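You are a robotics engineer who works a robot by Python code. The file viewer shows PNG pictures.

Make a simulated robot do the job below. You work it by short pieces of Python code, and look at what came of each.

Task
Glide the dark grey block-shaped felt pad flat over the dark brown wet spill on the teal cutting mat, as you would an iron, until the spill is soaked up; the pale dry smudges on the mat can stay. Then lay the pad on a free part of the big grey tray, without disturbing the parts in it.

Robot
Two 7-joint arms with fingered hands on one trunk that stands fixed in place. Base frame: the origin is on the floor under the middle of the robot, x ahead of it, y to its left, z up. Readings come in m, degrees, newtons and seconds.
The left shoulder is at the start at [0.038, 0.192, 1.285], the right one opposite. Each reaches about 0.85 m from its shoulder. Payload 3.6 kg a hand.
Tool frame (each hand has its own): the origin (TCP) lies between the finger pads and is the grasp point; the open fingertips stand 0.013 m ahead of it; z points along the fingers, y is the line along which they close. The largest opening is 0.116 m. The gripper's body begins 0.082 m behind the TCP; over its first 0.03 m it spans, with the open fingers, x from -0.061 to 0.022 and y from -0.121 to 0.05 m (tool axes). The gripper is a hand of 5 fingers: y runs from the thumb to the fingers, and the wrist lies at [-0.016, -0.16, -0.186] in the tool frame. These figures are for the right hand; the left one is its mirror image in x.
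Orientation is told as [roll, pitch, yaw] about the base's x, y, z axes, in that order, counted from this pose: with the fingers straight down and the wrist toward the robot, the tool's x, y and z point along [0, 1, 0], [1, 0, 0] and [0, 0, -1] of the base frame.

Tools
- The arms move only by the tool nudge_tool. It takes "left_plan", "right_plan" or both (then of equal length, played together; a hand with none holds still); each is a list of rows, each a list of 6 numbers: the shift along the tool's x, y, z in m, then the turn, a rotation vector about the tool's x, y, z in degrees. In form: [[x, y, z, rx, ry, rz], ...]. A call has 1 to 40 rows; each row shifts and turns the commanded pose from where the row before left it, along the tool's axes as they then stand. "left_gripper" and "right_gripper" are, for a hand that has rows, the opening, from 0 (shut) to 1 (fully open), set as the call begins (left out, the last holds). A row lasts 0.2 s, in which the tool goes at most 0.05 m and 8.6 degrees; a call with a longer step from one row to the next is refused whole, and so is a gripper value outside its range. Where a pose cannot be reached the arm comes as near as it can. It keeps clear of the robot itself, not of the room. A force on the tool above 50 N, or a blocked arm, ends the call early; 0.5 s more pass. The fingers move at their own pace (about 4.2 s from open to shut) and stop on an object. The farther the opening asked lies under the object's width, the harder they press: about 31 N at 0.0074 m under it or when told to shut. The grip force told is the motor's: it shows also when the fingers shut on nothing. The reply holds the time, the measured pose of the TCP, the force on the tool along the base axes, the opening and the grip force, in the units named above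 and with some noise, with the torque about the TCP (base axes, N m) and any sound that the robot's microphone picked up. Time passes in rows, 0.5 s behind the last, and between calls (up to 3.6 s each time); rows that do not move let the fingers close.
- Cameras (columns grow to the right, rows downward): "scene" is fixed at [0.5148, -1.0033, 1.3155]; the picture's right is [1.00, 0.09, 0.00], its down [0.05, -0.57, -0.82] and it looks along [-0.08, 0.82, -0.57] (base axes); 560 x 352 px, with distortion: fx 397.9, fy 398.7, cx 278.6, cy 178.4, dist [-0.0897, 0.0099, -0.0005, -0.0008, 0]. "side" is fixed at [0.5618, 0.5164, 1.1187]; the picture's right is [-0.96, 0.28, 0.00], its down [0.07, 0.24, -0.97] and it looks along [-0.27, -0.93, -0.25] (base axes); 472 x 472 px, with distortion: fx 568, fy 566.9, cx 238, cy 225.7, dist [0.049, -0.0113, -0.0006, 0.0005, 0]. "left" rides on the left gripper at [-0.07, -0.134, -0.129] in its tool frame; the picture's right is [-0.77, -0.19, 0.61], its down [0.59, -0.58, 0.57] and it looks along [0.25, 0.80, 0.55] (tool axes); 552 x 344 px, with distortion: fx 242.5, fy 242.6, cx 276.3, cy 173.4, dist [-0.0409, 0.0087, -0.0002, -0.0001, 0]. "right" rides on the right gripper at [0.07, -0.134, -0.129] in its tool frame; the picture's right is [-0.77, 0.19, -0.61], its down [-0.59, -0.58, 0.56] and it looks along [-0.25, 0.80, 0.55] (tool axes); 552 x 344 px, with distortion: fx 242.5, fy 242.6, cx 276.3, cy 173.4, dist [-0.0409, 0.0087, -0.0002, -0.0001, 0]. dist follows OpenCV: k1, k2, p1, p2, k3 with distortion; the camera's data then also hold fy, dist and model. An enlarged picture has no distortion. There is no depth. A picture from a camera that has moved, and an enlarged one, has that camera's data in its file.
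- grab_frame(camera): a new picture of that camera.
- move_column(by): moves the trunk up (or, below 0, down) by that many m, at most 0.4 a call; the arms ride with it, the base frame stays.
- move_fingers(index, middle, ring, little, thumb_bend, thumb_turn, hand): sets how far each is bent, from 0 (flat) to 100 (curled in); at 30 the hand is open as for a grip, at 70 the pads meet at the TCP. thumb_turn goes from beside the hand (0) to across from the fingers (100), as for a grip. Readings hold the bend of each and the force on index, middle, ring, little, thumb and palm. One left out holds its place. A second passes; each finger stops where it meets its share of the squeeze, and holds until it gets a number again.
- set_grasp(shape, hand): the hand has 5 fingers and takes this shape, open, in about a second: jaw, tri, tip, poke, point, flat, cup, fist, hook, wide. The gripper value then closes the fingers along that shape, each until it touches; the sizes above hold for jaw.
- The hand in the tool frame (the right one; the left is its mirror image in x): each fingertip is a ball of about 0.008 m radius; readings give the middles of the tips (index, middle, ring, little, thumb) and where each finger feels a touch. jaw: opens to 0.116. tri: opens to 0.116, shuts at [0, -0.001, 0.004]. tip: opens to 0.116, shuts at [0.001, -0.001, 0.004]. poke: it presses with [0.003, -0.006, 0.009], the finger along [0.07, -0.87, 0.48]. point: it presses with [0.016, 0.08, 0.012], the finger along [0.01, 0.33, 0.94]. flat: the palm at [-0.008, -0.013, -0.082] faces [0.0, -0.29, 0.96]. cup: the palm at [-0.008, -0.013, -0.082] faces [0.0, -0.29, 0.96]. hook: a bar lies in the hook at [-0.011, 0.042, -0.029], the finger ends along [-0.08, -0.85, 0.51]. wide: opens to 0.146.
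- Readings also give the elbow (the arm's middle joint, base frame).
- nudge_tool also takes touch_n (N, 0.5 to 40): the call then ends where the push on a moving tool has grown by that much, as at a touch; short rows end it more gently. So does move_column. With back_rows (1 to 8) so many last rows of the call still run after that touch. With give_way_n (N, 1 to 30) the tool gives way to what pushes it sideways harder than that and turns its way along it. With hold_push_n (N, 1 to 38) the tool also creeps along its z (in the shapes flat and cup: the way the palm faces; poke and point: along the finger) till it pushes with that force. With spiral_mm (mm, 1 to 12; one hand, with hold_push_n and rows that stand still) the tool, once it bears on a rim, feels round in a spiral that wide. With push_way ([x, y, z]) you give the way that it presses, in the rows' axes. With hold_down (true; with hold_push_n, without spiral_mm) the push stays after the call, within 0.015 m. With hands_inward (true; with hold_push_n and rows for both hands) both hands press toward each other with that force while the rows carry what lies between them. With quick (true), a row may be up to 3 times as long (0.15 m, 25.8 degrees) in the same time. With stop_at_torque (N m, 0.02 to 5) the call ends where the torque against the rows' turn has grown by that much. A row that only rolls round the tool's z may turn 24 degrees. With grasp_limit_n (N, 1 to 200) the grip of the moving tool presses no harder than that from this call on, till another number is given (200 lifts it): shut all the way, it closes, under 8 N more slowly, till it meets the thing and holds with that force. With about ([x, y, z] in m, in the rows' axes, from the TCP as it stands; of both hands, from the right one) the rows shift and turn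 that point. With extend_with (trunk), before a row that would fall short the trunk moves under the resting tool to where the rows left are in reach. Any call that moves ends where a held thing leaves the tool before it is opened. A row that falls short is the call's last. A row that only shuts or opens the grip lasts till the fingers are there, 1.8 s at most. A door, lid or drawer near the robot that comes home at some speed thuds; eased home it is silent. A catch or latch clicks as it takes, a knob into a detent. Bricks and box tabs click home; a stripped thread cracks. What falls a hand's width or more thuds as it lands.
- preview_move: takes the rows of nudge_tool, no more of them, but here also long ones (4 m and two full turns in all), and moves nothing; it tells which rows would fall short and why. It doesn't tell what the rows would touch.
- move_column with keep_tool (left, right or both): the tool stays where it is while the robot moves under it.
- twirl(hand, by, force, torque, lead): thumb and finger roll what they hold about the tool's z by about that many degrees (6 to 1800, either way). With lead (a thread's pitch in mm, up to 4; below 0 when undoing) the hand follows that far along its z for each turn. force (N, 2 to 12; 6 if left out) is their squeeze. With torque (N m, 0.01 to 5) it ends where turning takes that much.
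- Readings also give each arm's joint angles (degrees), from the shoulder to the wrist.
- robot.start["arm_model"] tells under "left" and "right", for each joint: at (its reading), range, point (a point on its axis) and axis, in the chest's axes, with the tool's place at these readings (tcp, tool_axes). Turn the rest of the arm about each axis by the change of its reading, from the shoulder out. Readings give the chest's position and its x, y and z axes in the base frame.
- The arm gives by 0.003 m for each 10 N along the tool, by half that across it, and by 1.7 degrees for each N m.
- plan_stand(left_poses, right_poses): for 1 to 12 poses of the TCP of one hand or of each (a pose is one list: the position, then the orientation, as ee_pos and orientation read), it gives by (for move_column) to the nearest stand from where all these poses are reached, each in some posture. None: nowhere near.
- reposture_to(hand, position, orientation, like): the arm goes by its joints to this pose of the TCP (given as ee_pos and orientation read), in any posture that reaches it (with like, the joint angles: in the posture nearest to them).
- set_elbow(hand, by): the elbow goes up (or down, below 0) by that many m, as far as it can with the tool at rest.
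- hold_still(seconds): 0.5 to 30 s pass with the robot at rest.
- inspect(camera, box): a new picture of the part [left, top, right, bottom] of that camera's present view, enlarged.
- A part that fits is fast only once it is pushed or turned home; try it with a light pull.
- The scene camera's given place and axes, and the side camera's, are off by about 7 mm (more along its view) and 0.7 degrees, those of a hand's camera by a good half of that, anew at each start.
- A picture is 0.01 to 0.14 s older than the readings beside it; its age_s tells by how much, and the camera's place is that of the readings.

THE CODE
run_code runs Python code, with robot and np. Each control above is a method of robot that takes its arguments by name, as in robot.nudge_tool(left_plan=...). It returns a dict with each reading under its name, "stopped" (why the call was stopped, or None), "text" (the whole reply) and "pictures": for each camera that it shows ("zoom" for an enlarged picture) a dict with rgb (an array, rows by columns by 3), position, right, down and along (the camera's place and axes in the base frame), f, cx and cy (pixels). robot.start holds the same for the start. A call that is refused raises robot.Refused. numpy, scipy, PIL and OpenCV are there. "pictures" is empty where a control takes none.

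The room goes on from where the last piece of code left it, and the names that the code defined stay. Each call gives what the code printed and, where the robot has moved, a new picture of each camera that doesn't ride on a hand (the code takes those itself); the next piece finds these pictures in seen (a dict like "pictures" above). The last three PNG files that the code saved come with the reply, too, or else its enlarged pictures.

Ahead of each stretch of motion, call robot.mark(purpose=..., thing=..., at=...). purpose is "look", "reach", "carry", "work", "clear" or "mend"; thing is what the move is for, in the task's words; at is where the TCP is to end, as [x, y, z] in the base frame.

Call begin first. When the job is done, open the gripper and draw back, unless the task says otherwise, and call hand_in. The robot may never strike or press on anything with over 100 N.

Request:
begin()

```text
The code runs in /workdir/runs/start0.
t: 0.0
left_ee_pos: [0.3622, -0.0512, 0.9222]
left_orientation: [0.1, 0.0, 0.0]
left_ft_force: [0.2, 0.4, -0.1]
left_torque: [0.0, -0.02, -0.01]
left_opening: 0.1162
left_grasp_force: 0.1
left_shape: jaw
left_bend: [30.0, 30.0, 30.0, 30.0, 30.0, 98.0]
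left_finger forces: [0.0, 0.1, 0.0, 0.0, 0.0, 0.0]
left_fingertips: [[-0.0089, 0.0662, 0.0055], [0.0106, 0.066, 0.0052], [0.0271, 0.0654, 0.0003], [0.0435, 0.0656, -0.0196], [0.0, -0.0672, 0.0044]]
left_joint angles: [17.5, 10.5, -61.6, 124.5, -26.6, -100.9, 59.0]
left_elbow: [0.1343, 0.2197, 0.9885]
right_ee_pos: [0.279, -0.3291, 0.9452]
right_orientation: [-0.1, 0.0, 0.0]
right_ft_force: [-0.6, 0.2, -0.2]
right_torque: [0.0, 0.0, -0.01]
right_opening: 0.1159
right_grasp_force: 0.1
right_shape: jaw
right_bend: [30.0, 30.0, 30.0, 30.0, 30.0, 98.0]
right_finger forces: [0.0, 0.1, 0.1, 0.1, 0.0, 0.0]
right_fingertips: [[0.0086, 0.0663, 0.005], [-0.0102, 0.0663, 0.0051], [-0.0283, 0.0659, -0.0002], [-0.0437, 0.0665, -0.0196], [0.001, -0.0674, 0.004]]
right_joint angles: [-44.6, 40.7, 17.7, 143.5, 34.5, -48.2, 15.5]
right_elbow: [-0.1642, -0.3842, 1.1252]
trunk travel left (down, up): [-0.478, 0.284]
chest position: [0.0112, -0.0001, 1.285]
chest axes: [[0.9993, -0.0002, -0.0383], [0.0002, 1.0, 0.0003], [0.0383, -0.0003, 0.9993]]
at 0 s; pictures: scene, side
```

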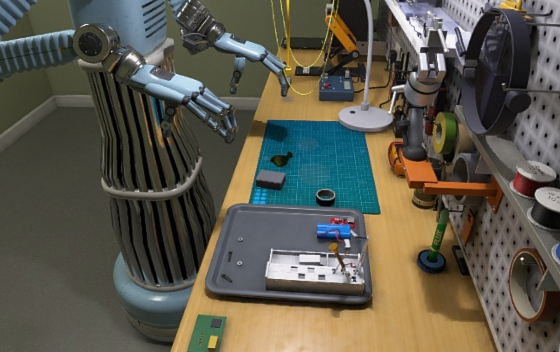

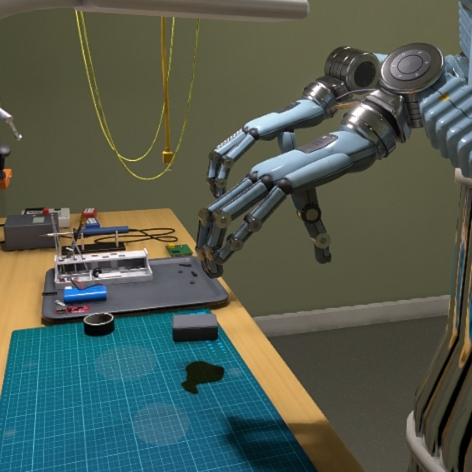

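```python
from PIL import Image
import cv2
print(robot.start.keys())
for k,v in robot.start['pictures'].items():
    print(k,{a:b for a,b in v.items() if a!='rgb'})
z1=robot.inspect(camera='scene',box=[235,135,345,215])
z2=robot.inspect(camera='side',box=[150,300,260,410])
z3=robot.inspect(camera='scene',box=[195,190,385,315])
for z in (z1,z2,z3):
    p=z['pictures']['zoom']; print(p['rgb'].shape,{a:b for a,b in p.items() if a!='rgb'})
print(z1['text'])
print(robot.start['arm_model'])
```

```text
dict_keys(['stopped', 'text', 't', 'left_ee_pos', 'left_orientation', 'left_ft_force', 'left_torque', 'left_opening', 'left_grasp_force', 'left_shape', 'left_bend', 'left_finger forces', 'left_fingertips', 'left_joint angles', 'left_elbow', 'right_ee_pos', 'right_orientation', 'right_ft_force', 'right_torque', 'right_opening', 'right_grasp_force', 'right_shape', 'right_bend', 'right_finger forces', 'right_fingertips', 'right_joint angles', 'right_elbow', 'trunk travel left (down, up)', 'chest position', 'chest axes', 'pictures', 'arm_model'])
scene {'position': array([ 0.5148, -1.0033,  1.3155]), 'right': array([0.9955, 0.0946, 0.    ]), 'down': array([ 0.0541, -0.5693, -0.8203]), 'along': array([-0.0776,  0.8166, -0.5719]), 'f': 397.9, 'cx': 278.6, 'cy': 178.4, 'fy': 398.7, 'dist': array([-0.0897,  0.0099, -0.0005, -0.0008,  0.    ]), 'model': 'radial', 'age_s': 0.07}
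right {'position': array([ 0.1444, -0.2596,  1.075 ]), 'right': array([ 0.1877, -0.769 ,  0.611 ]), 'down': array([-0.5768, -0.5898, -0.5652]), 'along': array([ 0.7951, -0.2463, -0.5542]), 'f': 242.5, 'cx': 276.3, 'cy': 173.4, 'fy': 242.6, 'dist': array([-0.0409,  0.0087, -0.0002, -0.0001,  0.    ]), 'model': 'radial', 'age_s': 0.047}
left {'position': array([ 0.2275, -0.1208,  1.0508]), 'right': array([-0.1871, -0.7679, -0.6126]), 'down': array([-0.5762,  0.5908, -0.5646]), 'along': array([ 0.7956,  0.2473, -0.5531]), 'f': 242.5, 'cx': 276.3, 'cy': 173.4, 'fy': 242.6, 'dist': array([-0.0409,  0.0087, -0.0002, -0.0001,  0.    ]), 'model': 'radial', 'age_s': 0.025}
side {'position': array([0.5618, 0.5164, 1.1187]), 'right': array([-0.9608,  0.2774,  0.    ]), 'down': array([ 0.0688,  0.2384, -0.9687]), 'along': array([-0.2687, -0.9307, -0.2482]), 'f': 568.0, 'cx': 238.0, 'cy': 225.7, 'fy': 566.9, 'dist': array([ 0.049 , -0.0113, -0.0006,  0.0005,  0.    ]), 'model': 'radial', 'age_s': 0.114}
(350, 560, 3) {'position': array([ 0.5148, -1.0033,  1.3155]), 'right': array([0.9955, 0.0946, 0.    ]), 'down': array([ 0.0541, -0.5693, -0.8203]), 'along': array([-0.0776,  0.8166, -0.5719]), 'f': 1737.4, 'cx': 229.7, 'cy': 189.8, 'age_s': 0.07}
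(472, 472, 3) {'position': array([0.5618, 0.5164, 1.1187]), 'right': array([-0.9608,  0.2774,  0.    ]), 'down': array([ 0.0688,  0.2384, -0.9687]), 'along': array([-0.2687, -0.9307, -0.2482]), 'f': 2440.6, 'cx': 377.3, 'cy': -318.8, 'age_s': 0.114}
(350, 560, 3) {'position': array([ 0.5148, -1.0033,  1.3155]), 'right': array([0.9955, 0.0946, 0.    ]), 'down': array([ 0.0541, -0.5693, -0.8203]), 'along': array([-0.0776,  0.8166, -0.5719]), 'f': 1094.1, 'cx': 247.4, 'cy': -32.0, 'age_s': 0.07}
4.37 times; it has an f, cx and cy of its own
{'left': {'at': [17.46, 10.48, -61.63, 124.49, -26.59, -100.86, 58.99], 'range': [[-66.0, 170.0], [-23.0, 147.0], [-147.0, 147.0], [2.0, 144.0], [-164.0, 164.0], [-115.0, 115.0], [-172.0, 172.0]], 'point': [[0.0199, 0.1249, 0.0001], [0.0259, 0.1927, 0.001], [0.0538, 0.2084, -0.087], [0.1312, 0.2187, -0.293], [0.1619, 0.1302, -0.2692], [0.197, -0.0347, -0.1695], [0.2393, -0.0346, -0.2047]], 'axis': [[0.0, -0.9554, -0.2953], [0.9539, -0.0886, 0.2868], [-0.2981, -0.1682, 0.9396], [-0.8559, -0.3886, -0.3411], [-0.1794, 0.8419, -0.5089], [-0.5483, -0.515, -0.6588], [-0.7684, -0.0006, 0.64]], 'slides': [False, False, False, False, False, False, False], 'tcp': [0.3642, -0.0507, -0.3495], 'tool_axes': [[-0.0003, 1.0, 0.0005], [0.9993, 0.0003, 0.0385], [0.0385, 0.0005, -0.9993]]}, 'right': {'at': [-44.63, 40.67, 17.71, 143.51, 34.55, -48.19, 15.54], 'range': [[-66.0, 170.0], [-23.0, 147.0], [-147.0, 147.0], [2.0, 144.0], [-164.0, 164.0], [-115.0, 115.0], [-172.0, 172.0]], 'point': [[0.0199, -0.1242, 0.0001], [0.0057, -0.1906, 0.0057], [-0.0546, -0.2443, -0.0416], [-0.173, -0.3823, -0.1659], [-0.0767, -0.3841, -0.1743], [0.1136, -0.3449, -0.15], [0.1558, -0.345, -0.1852]], 'axis': [[0.0, -0.9553, 0.2958], [-0.7118, 0.2078, 0.671], [-0.6443, -0.5737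, -0.5058], [0.0501, -0.6916, 0.7206], [0.9718, 0.2002, 0.1246], [0.1719, -0.9632, 0.2067], [0.7681, -0.0003, -0.6403]], 'slides': [False, False, False, False, False, False, False], 'tcp': [0.2807, -0.3288, -0.3301], 'tool_axes': [[-0.0004, 1.0, -0.001], [0.9993, 0.0004, 0.0381], [0.0381, -0.001, -0.9993]]}}
at 0 s; pictures: 002_zoom.png, 003_zoom.png, 004_zoom.png
```

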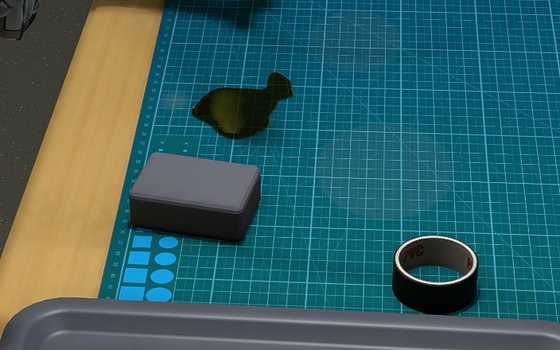

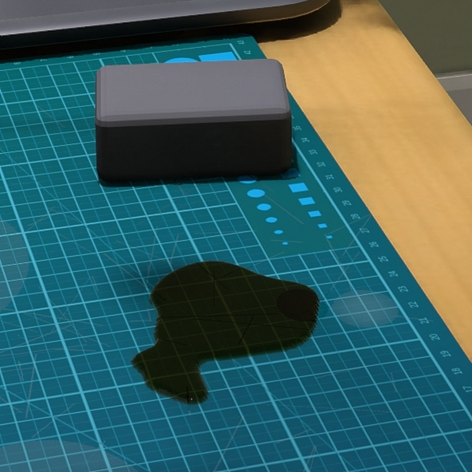

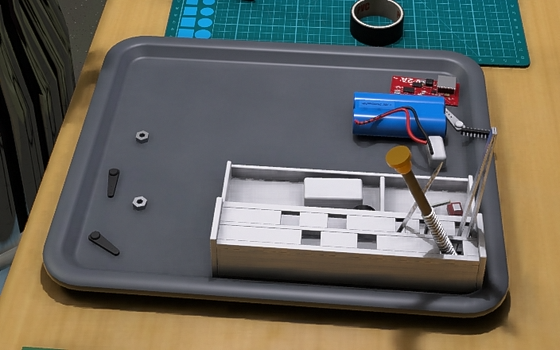

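```python
S=robot.start['pictures']
Image.fromarray(S['right']['rgb']).resize((1104,688),Image.LANCZOS).save('r0.png')
Image.fromarray(S['left']['rgb']).resize((1104,688),Image.LANCZOS).save('l0.png')
Image.fromarray(S['scene']['rgb']).resize((1120,704),Image.LANCZOS).save('s0.png')
```

```text
at 0 s; pictures: r0.png, l0.png, s0.png
```

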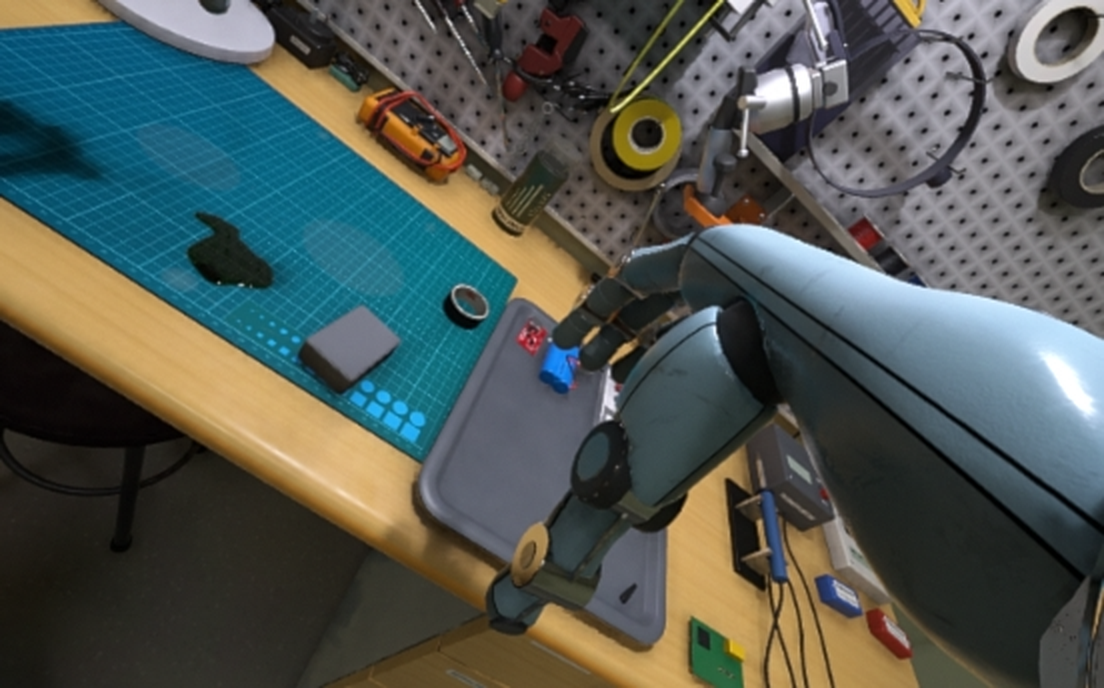

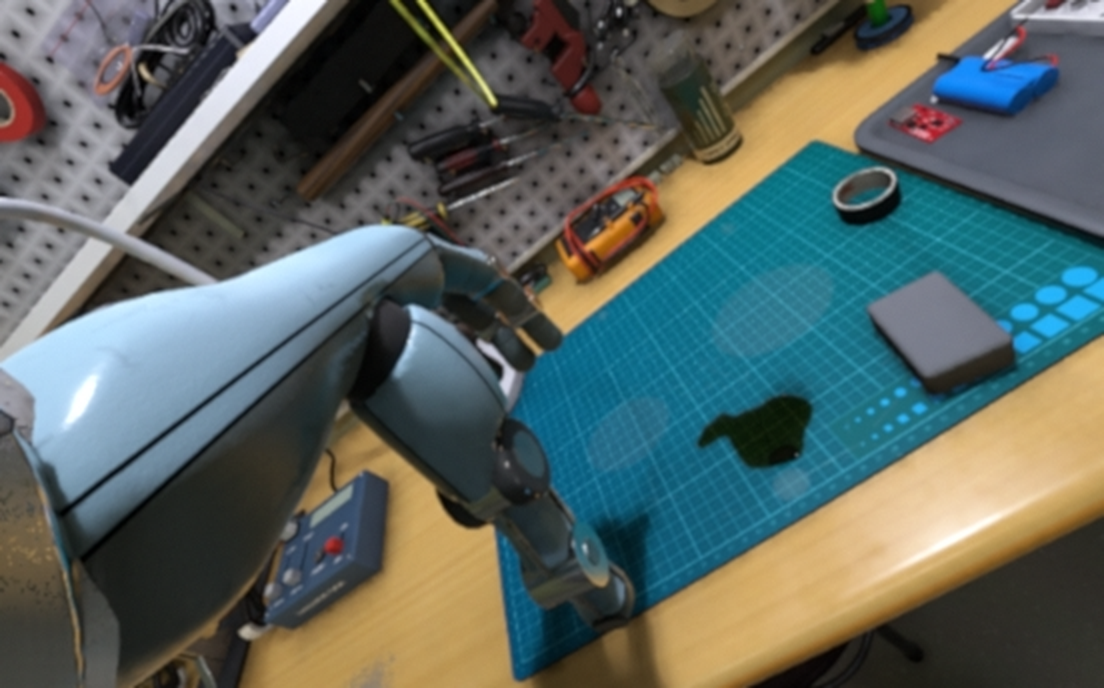

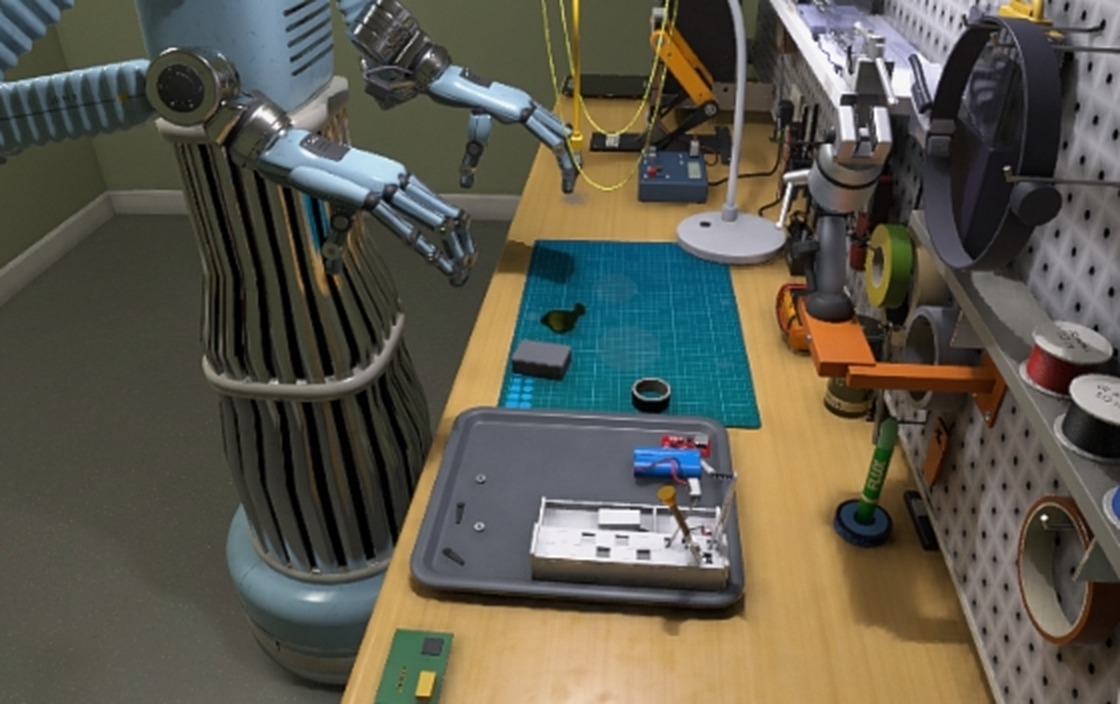

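```python
Z={}
def zoom(cam,box,name,scale=2):
    p=robot.inspect(camera=cam,box=box)['pictures']['zoom']
    Z[name]=p
    im=Image.fromarray(p['rgb']); im=im.resize((im.width*scale,im.height*scale),Image.LANCZOS); im.save(name+'.png')
    return p
zoom('scene',[245,140,309,196],'sc_a')
zoom('right',[85,95,225,205],'r_a')
zoom('left',[340,120,520,250],'l_a')
Z['si_a']=z2['pictures']['zoom']
for k,p in Z.items(): print(k,p['rgb'].shape,{a:b for a,b in p.items() if a!='rgb'})
```

```text
sc_a (350, 560, 3) {'position': array([ 0.5148, -1.0033,  1.3155]), 'right': array([0.9955, 0.0946, 0.    ]), 'down': array([ 0.0541, -0.5693, -0.8203]), 'along': array([-0.0776,  0.8166, -0.5719]), 'f': 2489.7, 'cx': 290.0, 'cy': 239.8, 'age_s': 0.07}
r_a (347, 552, 3) {'position': array([ 0.1444, -0.2596,  1.075 ]), 'right': array([ 0.1877, -0.769 ,  0.611 ]), 'down': array([-0.5768, -0.5898, -0.5652]), 'along': array([ 0.7951, -0.2463, -0.5542]), 'f': 745.5, 'cx': 656.8, 'cy': 247.1, 'age_s': 0.047}
l_a (347, 552, 3) {'position': array([ 0.2275, -0.1208,  1.0508]), 'right': array([-0.1871, -0.7679, -0.6126]), 'down': array([-0.5762,  0.5908, -0.5646]), 'along': array([ 0.7956,  0.2473, -0.5531]), 'f': 623.6, 'cx': -131.5, 'cy': 141.9, 'age_s': 0.025}
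si_a (472, 472, 3) {'position': array([0.5618, 0.5164, 1.1187]), 'right': array([-0.9608,  0.2774,  0.    ]), 'down': array([ 0.0688,  0.2384, -0.9687]), 'along': array([-0.2687, -0.9307, -0.2482]), 'f': 2440.6, 'cx': 377.3, 'cy': -318.8, 'age_s': 0.114}
at 0 s; pictures: sc_a.png, r_a.png, l_a.png
```

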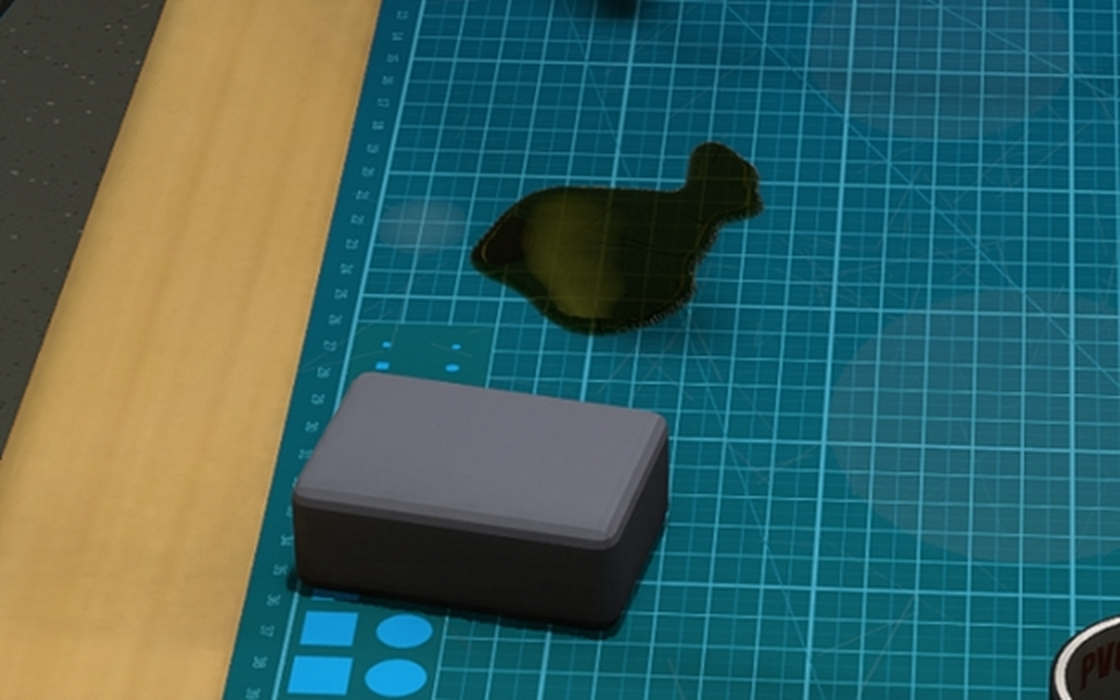

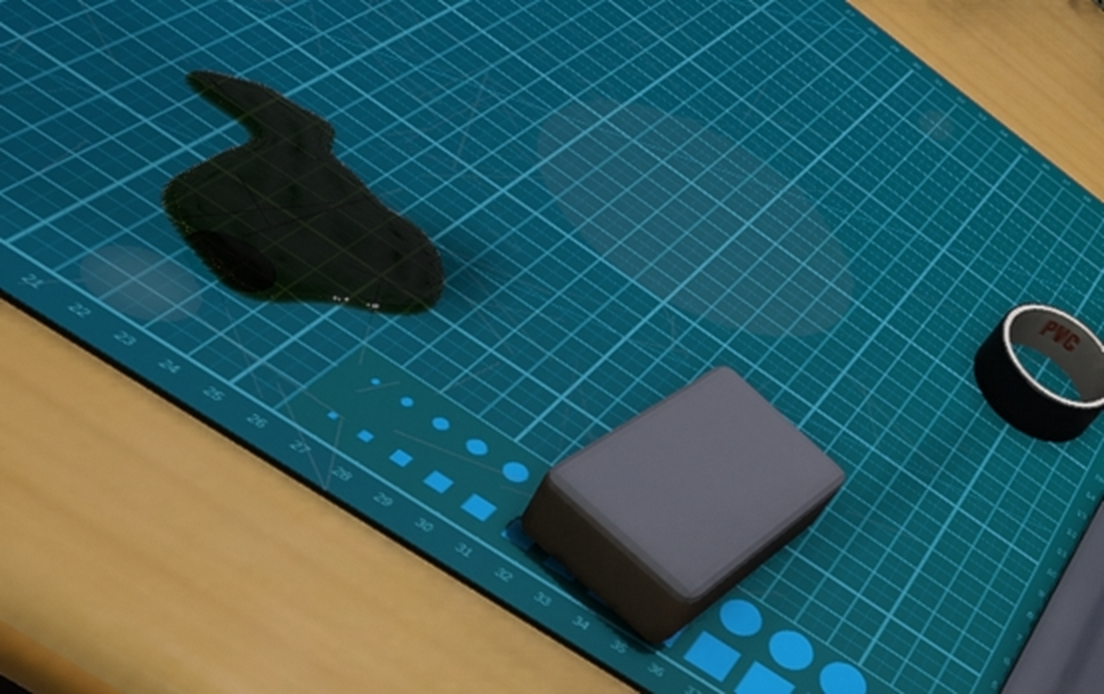

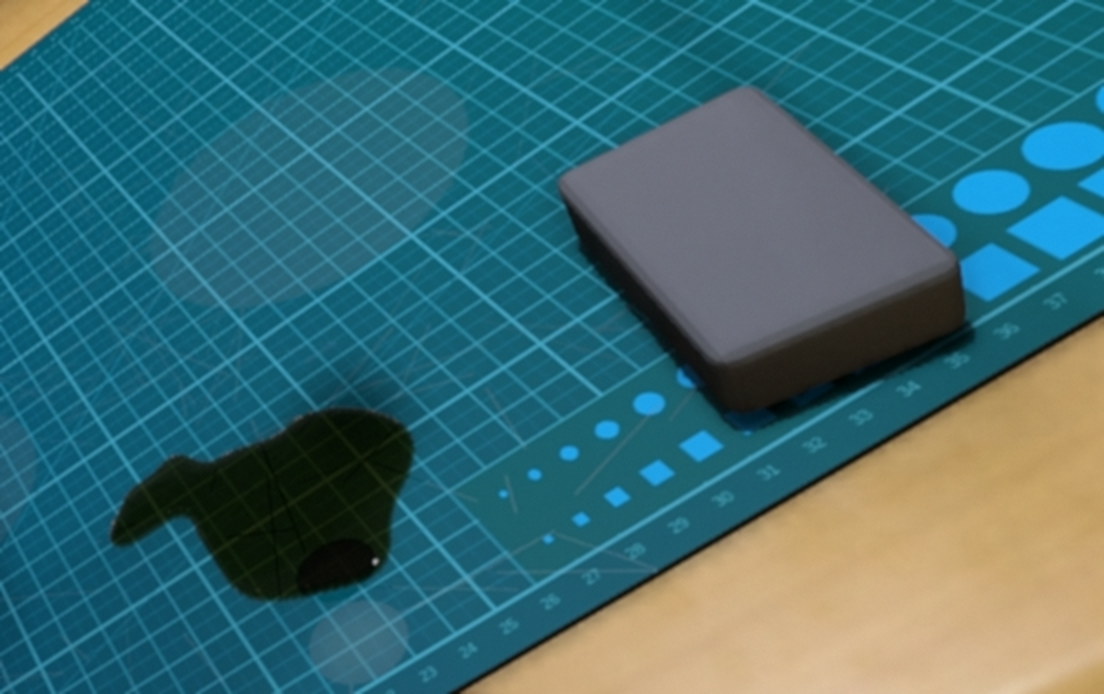

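```python
def ray(p,u,v):
    if 'dist' in p:
        K=np.array([[p['f'],0,p['cx']],[0,p['fy'],p['cy']],[0,0,1]])
        x,y=cv2.undistortPoints(np.array([[[u,v]]],float),K,np.array(p['dist']))[0,0]
    else:
        x=(u-p['cx'])/p['f']; y=(v-p['cy'])/p['f']
    d=p['along']+x*p['right']+y*p['down']
    return np.array(p['position']),d/np.linalg.norm(d)
def tri(rs):
    A=np.zeros((3,3));b=np.zeros(3)
    for o,d in rs:
        M=np.eye(3)-np.outer(d,d);A+=M;b+=M@o
    X=np.linalg.solve(A,b)
    return X,[round(1000*np.linalg.norm(np.cross(X-o,d)),1) for o,d in rs]
def onz(p,u,v,z):
    o,d=ray(p,u,v);return o+d*(z-o[2])/d[2]
def proj(p,X):
    X=np.atleast_2d(X)-p['position']
    c=np.stack([X@p['right'],X@p['down'],X@p['along']],1)
    if 'dist' in p:
        K=np.array([[p['f'],0,p['cx']],[0,p['fy'],p['cy']],[0,0,1]])
        return cv2.projectPoints(c,np.zeros(3),np.zeros(3),K,np.array(p['dist']))[0][:,0]
    return np.stack([p['cx']+p['f']*c[:,0]/c[:,2],p['cy']+p['f']*c[:,1]/c[:,2]],1)
pts={'sq1':[(387,344),(333,414),(548,539),(329,237)],
'ci1':[(456,347),(376,381),(503,493),(285,243)],
'sq2':[(382,366),(365,436),(581,519),(324,226)],
'ci2':[(452,368),(406,402),(534,474),(278,232)],
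'A':[(358,372),(545,470),(718,368),(291,108)],
'B':[(670,412),(724,363),(555,183),(96,120)],
'C':[(615,548),(848,475),(748,82),(98,67)],
'D':[(290,498),(690,603),(962,262),(280,58)]}
np.set_printoptions(precision=4,suppress=True)
for k,v in pts.items():
    rs=[ray(Z[n],(u+.5)/s-.5,(w+.5)/s-.5) for n,s,(u,w) in zip(['sc_a','r_a','l_a','si_a'],[2,2,2,1],v)]
    print(k,tri(rs),tri(rs[1:3]),tri([rs[0],rs[3]]))
```

```text
sq1 (array([ 0.3866, -0.1584,  0.756 ]), [np.float64(8.2), np.float64(0.7), np.float64(4.8), np.float64(5.5)]) (array([ 0.384 , -0.1583,  0.7556]), [np.float64(2.5), np.float64(2.5)]) (array([ 0.3888, -0.1589,  0.7579]), [np.float64(6.4), np.float64(6.4)])
ci1 (array([ 0.401 , -0.1583,  0.7561]), [np.float64(8.0), np.float64(0.7), np.float64(4.7), np.float64(5.5)]) (array([ 0.3988, -0.1581,  0.7554]), [np.float64(2.5), np.float64(2.5)]) (array([ 0.403 , -0.1591,  0.758 ]), [np.float64(6.4), np.float64(6.4)])
sq2 (array([ 0.3865, -0.1664,  0.7559]), [np.float64(8.3), np.float64(0.8), np.float64(4.5), np.float64(5.7)]) (array([ 0.3845, -0.1663,  0.7549]), [np.float64(2.4), np.float64(2.4)]) (array([ 0.3885, -0.1668,  0.7577]), [np.float64(6.6), np.float64(6.6)])
ci2 (array([ 0.4011, -0.1662,  0.756 ]), [np.float64(7.9), np.float64(0.7), np.float64(4.7), np.float64(5.4)]) (array([ 0.3991, -0.166 ,  0.7547]), [np.float64(2.4), np.float64(2.4)]) (array([ 0.4032, -0.1669,  0.758 ]), [np.float64(6.3), np.float64(6.3)])
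A (array([ 0.3873, -0.2035,  0.7795]), [np.float64(8.0), np.float64(1.1), np.float64(5.2), np.float64(6.0)]) (array([ 0.3862, -0.2033,  0.777 ]), [np.float64(2.9), np.float64(2.9)]) (array([ 0.3894, -0.2049,  0.7816]), [np.float64(6.6), np.float64(6.6)])
B (array([ 0.4496, -0.2145,  0.7793]), [np.float64(7.4), np.float64(1.5), np.float64(5.8), np.float64(5.0)]) (array([ 0.4492, -0.2146,  0.7759]), [np.float64(3.4), np.float64(3.4)]) (array([ 0.4516, -0.215 ,  0.7819]), [np.float64(5.7), np.float64(5.7)])
C (array([ 0.4426, -0.2577,  0.7788]), [np.float64(7.7), np.float64(1.2), np.float64(4.9), np.float64(6.0)]) (array([ 0.4428, -0.2579,  0.7754]), [np.float64(2.8), np.float64(2.8)]) (array([ 0.4442, -0.259 ,  0.781 ]), [np.float64(6.5), np.float64(6.5)])
D (array([ 0.3802, -0.2468,  0.7787]), [np.float64(7.9), np.float64(1.6), np.float64(4.6), np.float64(5.8)]) (array([ 0.3803, -0.2472,  0.7741]), [np.float64(2.2), np.float64(2.2)]) (array([ 0.3824, -0.2476,  0.781 ]), [np.float64(6.4), np.float64(6.4)])
at 0 s; pictures: none, as the robot has not moved
```

```python
def top(p,z,x0,x1,y0,y1,res=0.0005,grid=0.05):
    xs=np.arange(x1,x0,-res); ys=np.arange(y1,y0,-res)
    XX,YY=np.meshgrid(xs,ys,indexing='ij')
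    P=np.stack([XX.ravel(),YY.ravel(),np.full(XX.size,z)],1)
    uv=proj(p,P).reshape(len(xs),len(ys),2).astype(np.float32)
    im=cv2.remap(p['rgb'],uv[...,0],uv[...,1],cv2.INTER_CUBIC).copy()
    if grid:
        for x in np.arange(np.ceil(x0/grid)*grid,x1,grid):
            r=int(round((x1-x)/res)); cv2.line(im,(0,r),(im.shape[1],r),(255,255,0),1); cv2.putText(im,'%.2f'%x,(2,r-2),0,0.4,(255,255,255))
        for y in np.arange(np.ceil(y0/grid)*grid,y1,grid):
            c=int(round((y1-y)/res)); cv2.line(im,(c,0),(c,im.shape[0]),(255,255,0),1); cv2.putText(im,'%.2f'%y,(c+2,12),0,0.4,(255,255,255))
    return im
Z['sc_b']=robot.inspect(camera='scene',box=[190,110,400,310])['pictures']['zoom']
Z['r_b']=robot.inspect(camera='right',box=[0,0,345,330])['pictures']['zoom']
Z['l_b']=robot.inspect(camera='left',box=[240,0,552,344])['pictures']['zoom']
Z['si_b']=robot.inspect(camera='side',box=[0,172,310,472])['pictures']['zoom']
ims=[top(Z[n],0.756,0.30,0.72,-0.62,0.16,res=0.001) for n in ['sc_b','r_b','l_b','si_b']]
Image.fromarray(np.vstack(ims[:2])).save('t1.png');Image.fromarray(np.vstack(ims[2:])).save('t2.png')
ims=[top(Z[n],0.756,0.36,0.50,-0.22,-0.05,res=0.0003,grid=0.02) for n in ['sc_a','r_a','l_a','si_a']]
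Image.fromarray(np.vstack([np.hstack(ims[:2]),np.hstack(ims[2:])])).save('t3.png')
```

```text
at 0 s; pictures: t1.png, t2.png, t3.png
```

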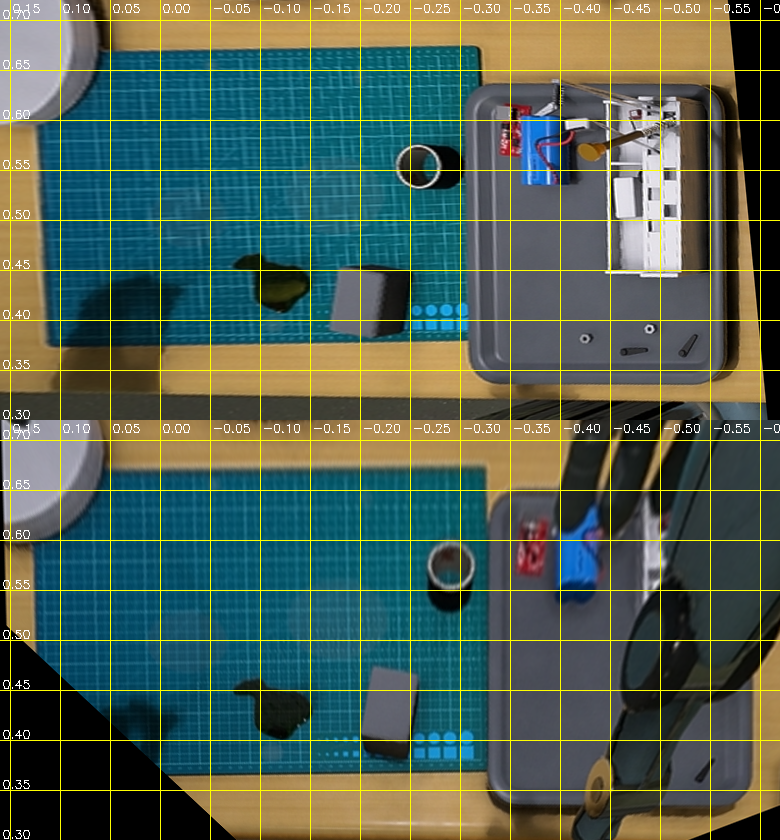

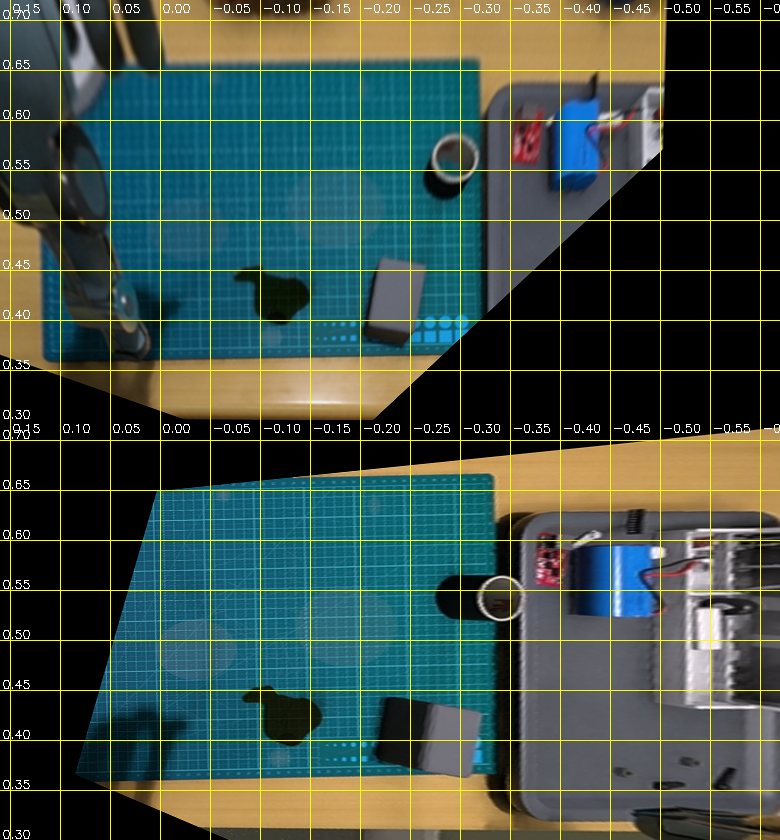

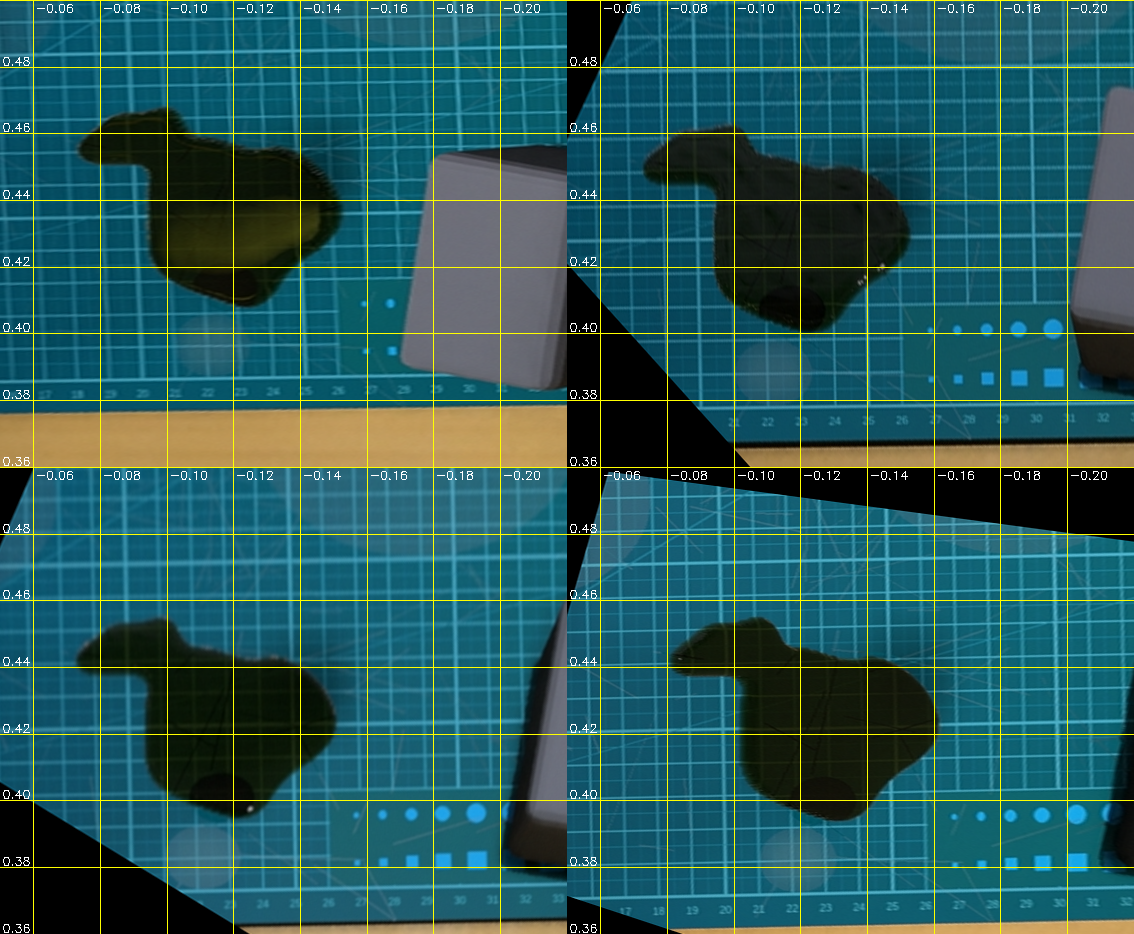

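```python
zoom('scene',[200,0,400,125],'sc_c')
zoom('side',[50,0,330,280],'si_c')
zoom('right',[250,0,410,100],'r_c')
```

```text
at 0 s; pictures: sc_c.png, si_c.png, r_c.png
```

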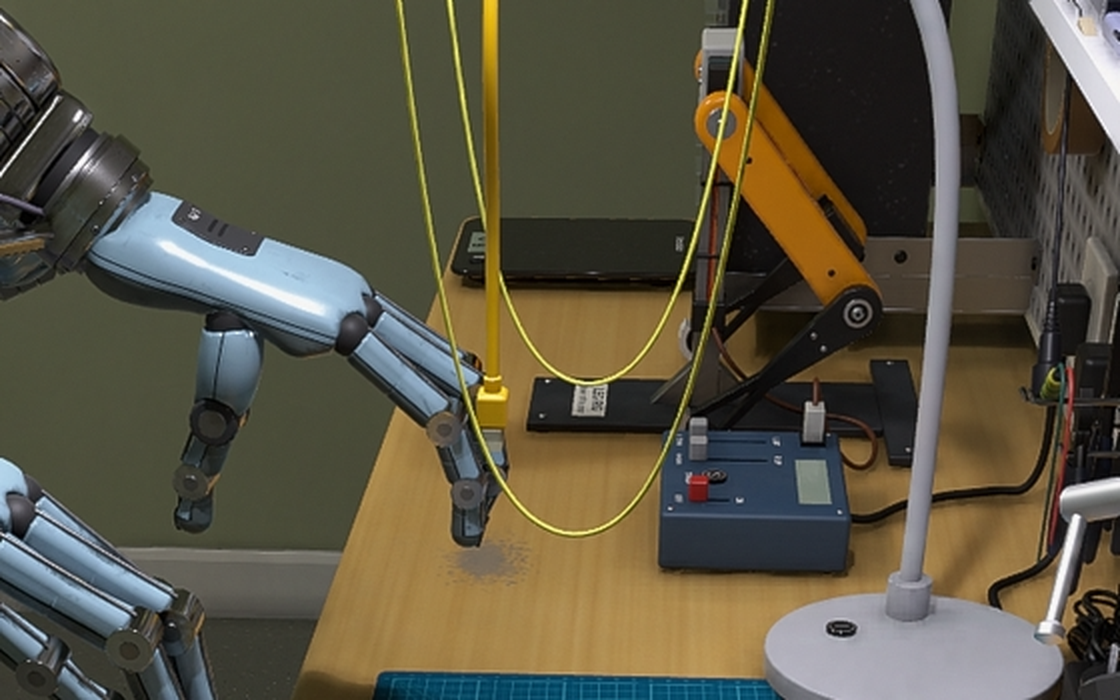

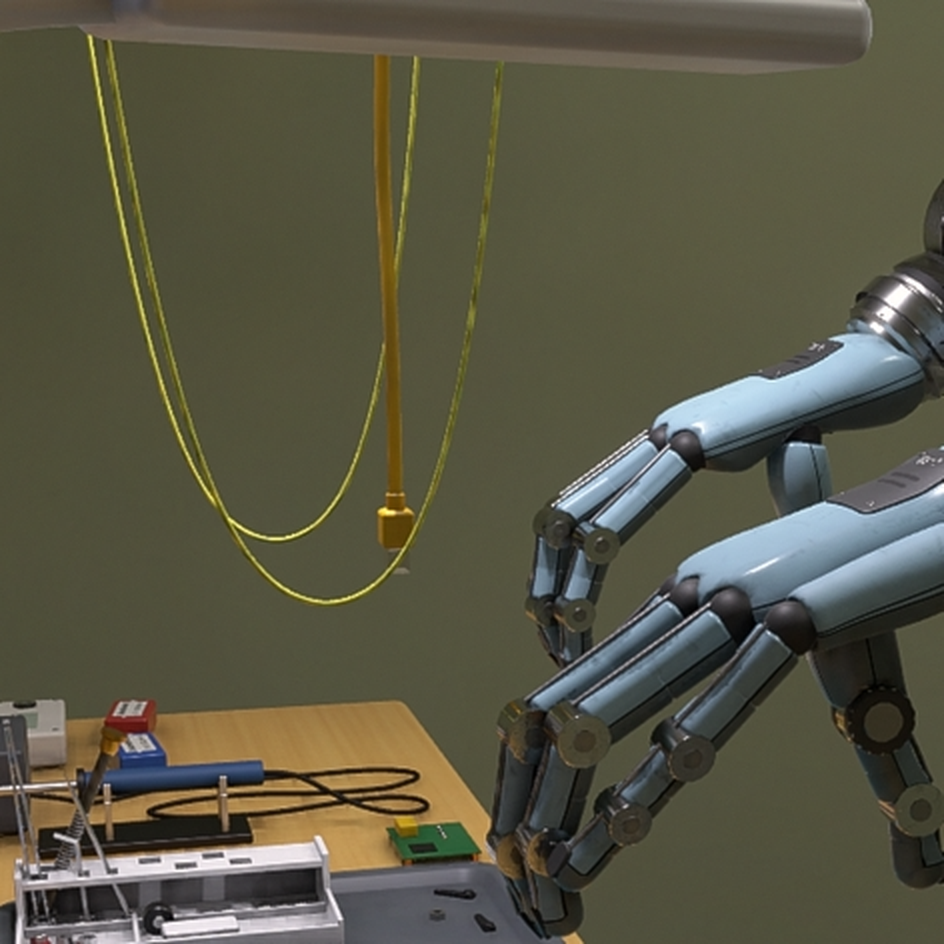

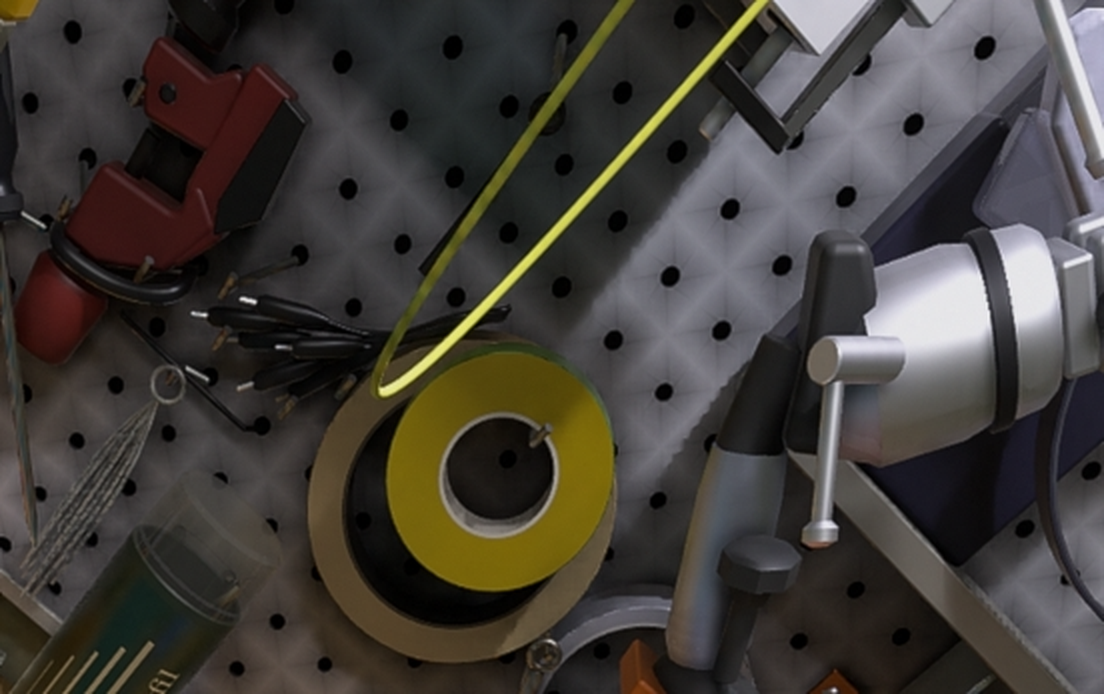

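```python
from scipy.spatial.transform import Rotation as Rot
from scipy.optimize import least_squares
R0=np.array([[0,1,0],[1,0,0],[0,0,-1]],float).T
def Rof(o): return Rot.from_euler('xyz',o,degrees=True).as_matrix()@R0
h=lambda u,v:((u+.5)/2-.5,(v+.5)/2-.5)
for n,a,b in [('plug',(492,408),(395,528)),('plugtip',(492,452),(398,574)),('loop1',(577,535),(325,603)),('loop2',(590,383),(278,540))]:
    print(n,tri([ray(Z['sc_c'],*h(*a)),ray(Z['si_c'],*h(*b))]))
st=robot.start
for hand in ['left','right']:
    P=np.array(st[hand+'_ee_pos'])+np.array(st[hand+'_fingertips'])@Rof(st[hand+'_orientation']).T
    print(hand,P); print(proj(Z['sc_c'],P)*2+.5); print(proj(Z['si_c'],P)*2+.5)
# bundle adjustment
cams={'sc':0,'r_':1,'l_':2,'si':3}
obs=[]
for k,v in pts.items():
    for n,s,(u,w) in zip(['sc_a','r_a','l_a','si_a'],[2,2,2,1],v):
        obs.append((k,cams[n[:2]],)+ray(Z[n],(u+.5)/s-.5,(w+.5)/s-.5))
def fromtop(k,n,c,r):
    X=np.array([0.72-r*0.001,0.16-c*0.001,0.756]);o=Z[n]['position'];d=X-o
    obs.append((k,cams[n[:2]],o,d/np.linalg.norm(d)))
fromtop('m1','sc_b',479,46);fromtop('m1','r_b',486,466-420);fromtop('m1','l_b',479,58);fromtop('m1','si_b',494,473-420)
fromtop('m2','sc_b',47,346);fromtop('m2','l_b',43,361)
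def fromtop3(k,n,c,r):
    X=np.array([0.50-r*0.0003,-0.05-c*0.0003,0.756]);o=Z[n]['position'];d=X-o
    obs.append((k,cams[n[:2]],o,d/np.linalg.norm(d)))
fromtop3('m3','sc_a',78,150);fromtop3('m3','r_a',643-567,170);fromtop3('m3','l_a',76,660-467);fromtop3('m3','si_a',669-567,660-467)
names=sorted(set(o[0] for o in obs))
X0=np.array([tri([(o[2],o[3]) for o in obs if o[0]==k])[0] for k in names])
known=[]
Lt=np.array(st['left_ee_pos'])+np.array(st['left_fingertips'])@Rof(st['left_orientation']).T
known.append((Lt[4],0)+ray(Z['sc_c'],*h(193,516)))
known.append((Lt[0],0)+ray(Z['sc_c'],*h(467,530)))
known.append((Lt[4],3)+ray(Z['si_c'],*h(920,864)))
sp=[.005,.003,.003,.005];sr=np.radians([.5,.3,.3,.5])
def res(x):
    C=x[:24].reshape(4,6);X=x[25:].reshape(-1,3);r=[]
    for i in range(4): r+=list(C[i,:3]/sp[i])+list(C[i,3:]/sr[i])
    for k,c,o,d in obs:
        r+=list(np.cross(X[names.index(k)]-o-C[c,:3],Rot.from_rotvec(C[c,3:]).apply(d))/(0.001 if k in 'ABCD' or k[0]=='m' else 0.0004))
    for P,c,o,d in known:
        r+=list(np.cross(P-o-C[c,:3],Rot.from_rotvec(C[c,3:]).apply(d))/0.002)
    for i,k in enumerate(names):
        if k not in 'ABCD': r.append((X[i,2]-x[24])/0.0003)
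    return np.array(r)
sol=least_squares(res,np.r_[np.zeros(24),0.756,X0.ravel()])
CC=sol.x[:24].reshape(4,6);print(CC,sol.x[24],sol.cost)
cov=np.linalg.inv(sol.jac.T@sol.jac);sd=np.sqrt(np.diag(cov))
for k,X,s in zip(names,sol.x[25:].reshape(-1,3),sd[25:].reshape(-1,3)): print(k,X,s)
```

```text
plug (array([ 0.4539, -0.188 ,  1.0238]), [np.float64(4.3), np.float64(4.3)])
plugtip (array([ 0.4537, -0.189 ,  1.0065]), [np.float64(4.8), np.float64(4.8)])
loop1 (array([ 0.483 , -0.2261,  0.9899]), [np.float64(11.2), np.float64(11.2)])
loop2 (array([ 0.4949, -0.1667,  1.0257]), [np.float64(0.1), np.float64(0.1)])
left [[ 0.4284 -0.0601  0.9167]
 [ 0.4282 -0.0406  0.917 ]
 [ 0.4276 -0.0241  0.9219]
 [ 0.4278 -0.0077  0.9419]
 [ 0.295  -0.0512  0.9178]]
[[446.5847 529.9794]
 [449.9464 513.0673]
 [451.8481 489.9223]
 [455.4624 437.4633]
 [168.7109 509.8276]]
[[535.4404 911.4917]
 [550.3122 929.7682]
 [564.8368 931.6177]
 [577.1149 885.6131]
 [926.121  881.0479]]
right [[ 0.3453 -0.3205  0.9402]
 [ 0.3453 -0.3393  0.9401]
 [ 0.3449 -0.3574  0.9454]
 [ 0.3455 -0.3728  0.9649]
 [ 0.2116 -0.3281  0.9412]]
[[ 154.4343  742.5465]
 [ 143.793   767.6968]
 [ 130.7621  779.3438]
 [ 118.1817  751.3911]
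 [-209.1395  733.4746]]
[[580.8259 669.3946]
 [570.6967 661.7101]
 [562.0263 643.4028]
 [552.6757 597.8718]
 [846.1541 648.6308]]
[[-0.0023 -0.0042  0.0023 -0.0001  0.011   0.0037]
 [-0.      0.0022 -0.0035  0.0007  0.0051  0.0036]
 [-0.0004  0.0007  0.0011 -0.      0.0007 -0.001 ]
 [-0.0009 -0.001  -0.0032  0.0044  0.      0.0002]] 0.7544300693341764 8.56201817481556
A [ 0.383  -0.2018  0.7778] [0.0013 0.0018 0.0016]
B [ 0.4452 -0.2124  0.7775] [0.0014 0.0019 0.0016]
C [ 0.4383 -0.2554  0.7769] [0.0014 0.0019 0.0016]
D [ 0.376  -0.2449  0.7769] [0.0014 0.0018 0.0016]
ci1 [ 0.3966 -0.1567  0.7544] [0.0012 0.0018 0.0015]
ci2 [ 0.3967 -0.1645  0.7544] [0.0012 0.0018 0.0015]
m1 [ 0.6643 -0.3204  0.7545] [0.002  0.0023 0.0015]
m2 [0.3599 0.1195 0.7544] [0.0016 0.0029 0.0015]
m3 [ 0.443  -0.0718  0.7546] [0.0014 0.002  0.0015]
sq1 [ 0.3822 -0.1568  0.7544] [0.0012 0.0018 0.0015]
sq2 [ 0.3821 -0.1648  0.7543] [0.0012 0.0018 0.0015]
at 0 s; pictures: none, as the robot has not moved
```

```python
def corr(p,c):
    q=dict(p);R=Rot.from_rotvec(CC[c,3:])
    q['position']=p['position']+CC[c,:3]
    for k in ['right','down','along']: q[k]=R.apply(np.array(p[k]))
    return q
def rows_of(p0,Rm0,poses):
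    rows=[];p=np.array(p0,float);R=Rm0
    for q,Rq in poses:
        rows.append([float(a) for a in np.r_[R.T@(q-p),Rot.from_matrix(R.T@Rq).as_rotvec(degrees=True)]]);p=np.array(q);R=Rq
    return rows
def ease(t): return t*t*(3-2*t)
def bez(P,t):
    P=[np.array(a,float) for a in P]
    while len(P)>1: P=[a+(b-a)*t for a,b in zip(P[:-1],P[1:])]
    return P[0]
def curve(P,o0,o1,n):
    Ra,Rb=Rof(o0),Rof(o1);rv=Rot.from_matrix(Ra.T@Rb).as_rotvec()
    return [(bez(P,ease(i/n)),Ra@Rot.from_rotvec(rv*ease(i/n)).as_matrix()) for i in range(1,n+1)]
def show(r,hand='right'):
    print('stopped',r['stopped'],'t',r['t'])
    for k,v in r.items():
        if k.startswith(hand) or k in('chest position',) or 'sound' in k: print(' ',k,v)
pr,orr=st['right_ee_pos'],st['right_orientation'];pl,ol=st['left_ee_pos'],st['left_orientation']
PRE=[0.4115,-0.229,0.815]
rr=rows_of(pr,Rof(orr),curve([pr,[0.395,-0.24,0.865],PRE],orr,[0,0,-9.5],11))
LP=[0.31,0.19,0.94]
lr=rows_of(pl,Rof(ol),curve([pl,LP],ol,[0,0,0],11))
print(np.array(rr));print(np.array(lr))
print(robot.preview_move(left_plan=lr,right_plan=rr)['text'])
way=[(np.array(PRE),Rof([0,0,-9.5])),(np.array([0.4115,-0.229,0.7735]),Rof([0,0,-9.5])),(np.array([0.44,-0.04,0.7735]),Rof([0,0,0])),(np.array([0.41,-0.18,0.7735]),Rof([0,0,0])),(np.array([0.43,-0.3,0.83]),Rof([0,0,0])),(np.array([0.44,-0.39,0.775]),Rof([0,0,0]))]
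r2=rows_of(pr,Rof(orr),way)
l2=rows_of(pl,Rof(ol),[(np.array(LP),Rof([0,0,0]))]*len(way))
print(robot.preview_move(left_plan=l2,right_plan=r2)['text'])
```

```text
[[0.0041 0.0053 0.0037 0.0002 0.0023 0.2213]
 [0.0109 0.0141 0.01   0.0005 0.0064 0.6067]
 [0.0153 0.0194 0.0145 0.0008 0.0095 0.9065]
 [0.0172 0.0212 0.0172 0.001  0.0118 1.1206]
 [0.017  0.0201 0.0182 0.0011 0.0131 1.2491]
 [0.0149 0.017  0.0177 0.0011 0.0136 1.2919]
 [0.0117 0.0129 0.016  0.0011 0.0131 1.2491]
 [0.0081 0.0087 0.0135 0.001  0.0118 1.1206]
 [0.0048 0.0051 0.0103 0.0008 0.0095 0.9065]
 [0.0024 0.0025 0.0066 0.0005 0.0064 0.6067]
 [0.0007 0.0007 0.0023 0.0002 0.0023 0.2213]]
[[ 0.0056 -0.0012 -0.0004  0.     -0.0023  0.    ]
 [ 0.0154 -0.0033 -0.0011  0.     -0.0064  0.    ]
 [ 0.023  -0.005  -0.0017  0.     -0.0095  0.    ]
 [ 0.0285 -0.0062 -0.0021  0.     -0.0118  0.    ]
 [ 0.0317 -0.0069 -0.0023  0.     -0.0131  0.    ]
 [ 0.0328 -0.0071 -0.0024  0.     -0.0136  0.    ]
 [ 0.0317 -0.0069 -0.0023  0.     -0.0131  0.    ]
 [ 0.0285 -0.0062 -0.0021  0.     -0.0118  0.    ]
 [ 0.023  -0.005  -0.0017  0.     -0.0095  0.    ]
 [ 0.0154 -0.0033 -0.0011  0.     -0.0064  0.    ]
 [ 0.0056 -0.0012 -0.0004  0.     -0.0023  0.    ]]
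left hand would fall short: row 6, 7, 8, 9, 10, 11 (row 6: joint 4 at its end (1 is at the shoulder); short by 0.007 m and 0.0 degrees; the last pose is in reach with the trunk moved by 0.05 m; with extend_with the robot looks for a place from which the rows are in reach)
left fingertips at the last pose, as now bent (base frame): [[0.376, 0.181, 0.935], [0.376, 0.2, 0.935], [0.376, 0.218, 0.94], [0.376, 0.234, 0.96], [0.243, 0.19, 0.936]]
right fingertips at the last pose, as now bent (base frame): [[0.478, -0.231, 0.81], [0.475, -0.25, 0.81], [0.472, -0.267, 0.815], [0.47, -0.283, 0.835], [0.346, -0.218, 0.811]]
left hand would fall short: row 1, 2, 3, 4, 5, 6 (row 1: the arm would meet the robot's body; short by 0.117 m and 0.0 degrees; the last pose is in reach with the trunk moved by 0.05 m; with extend_with the robot looks for a place from which the rows are in reach)
left fingertips at the last pose, as now bent (base frame): [[0.376, 0.181, 0.935], [0.376, 0.2, 0.935], [0.376, 0.218, 0.94], [0.376, 0.234, 0.96], [0.243, 0.19, 0.936]]
right fingertips at the last pose, as now bent (base frame): [[0.506, -0.381, 0.769], [0.506, -0.4, 0.769], [0.506, -0.418, 0.774], [0.506, -0.434, 0.794], [0.373, -0.39, 0.77]]
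at 0 s; pictures: scene, side
```

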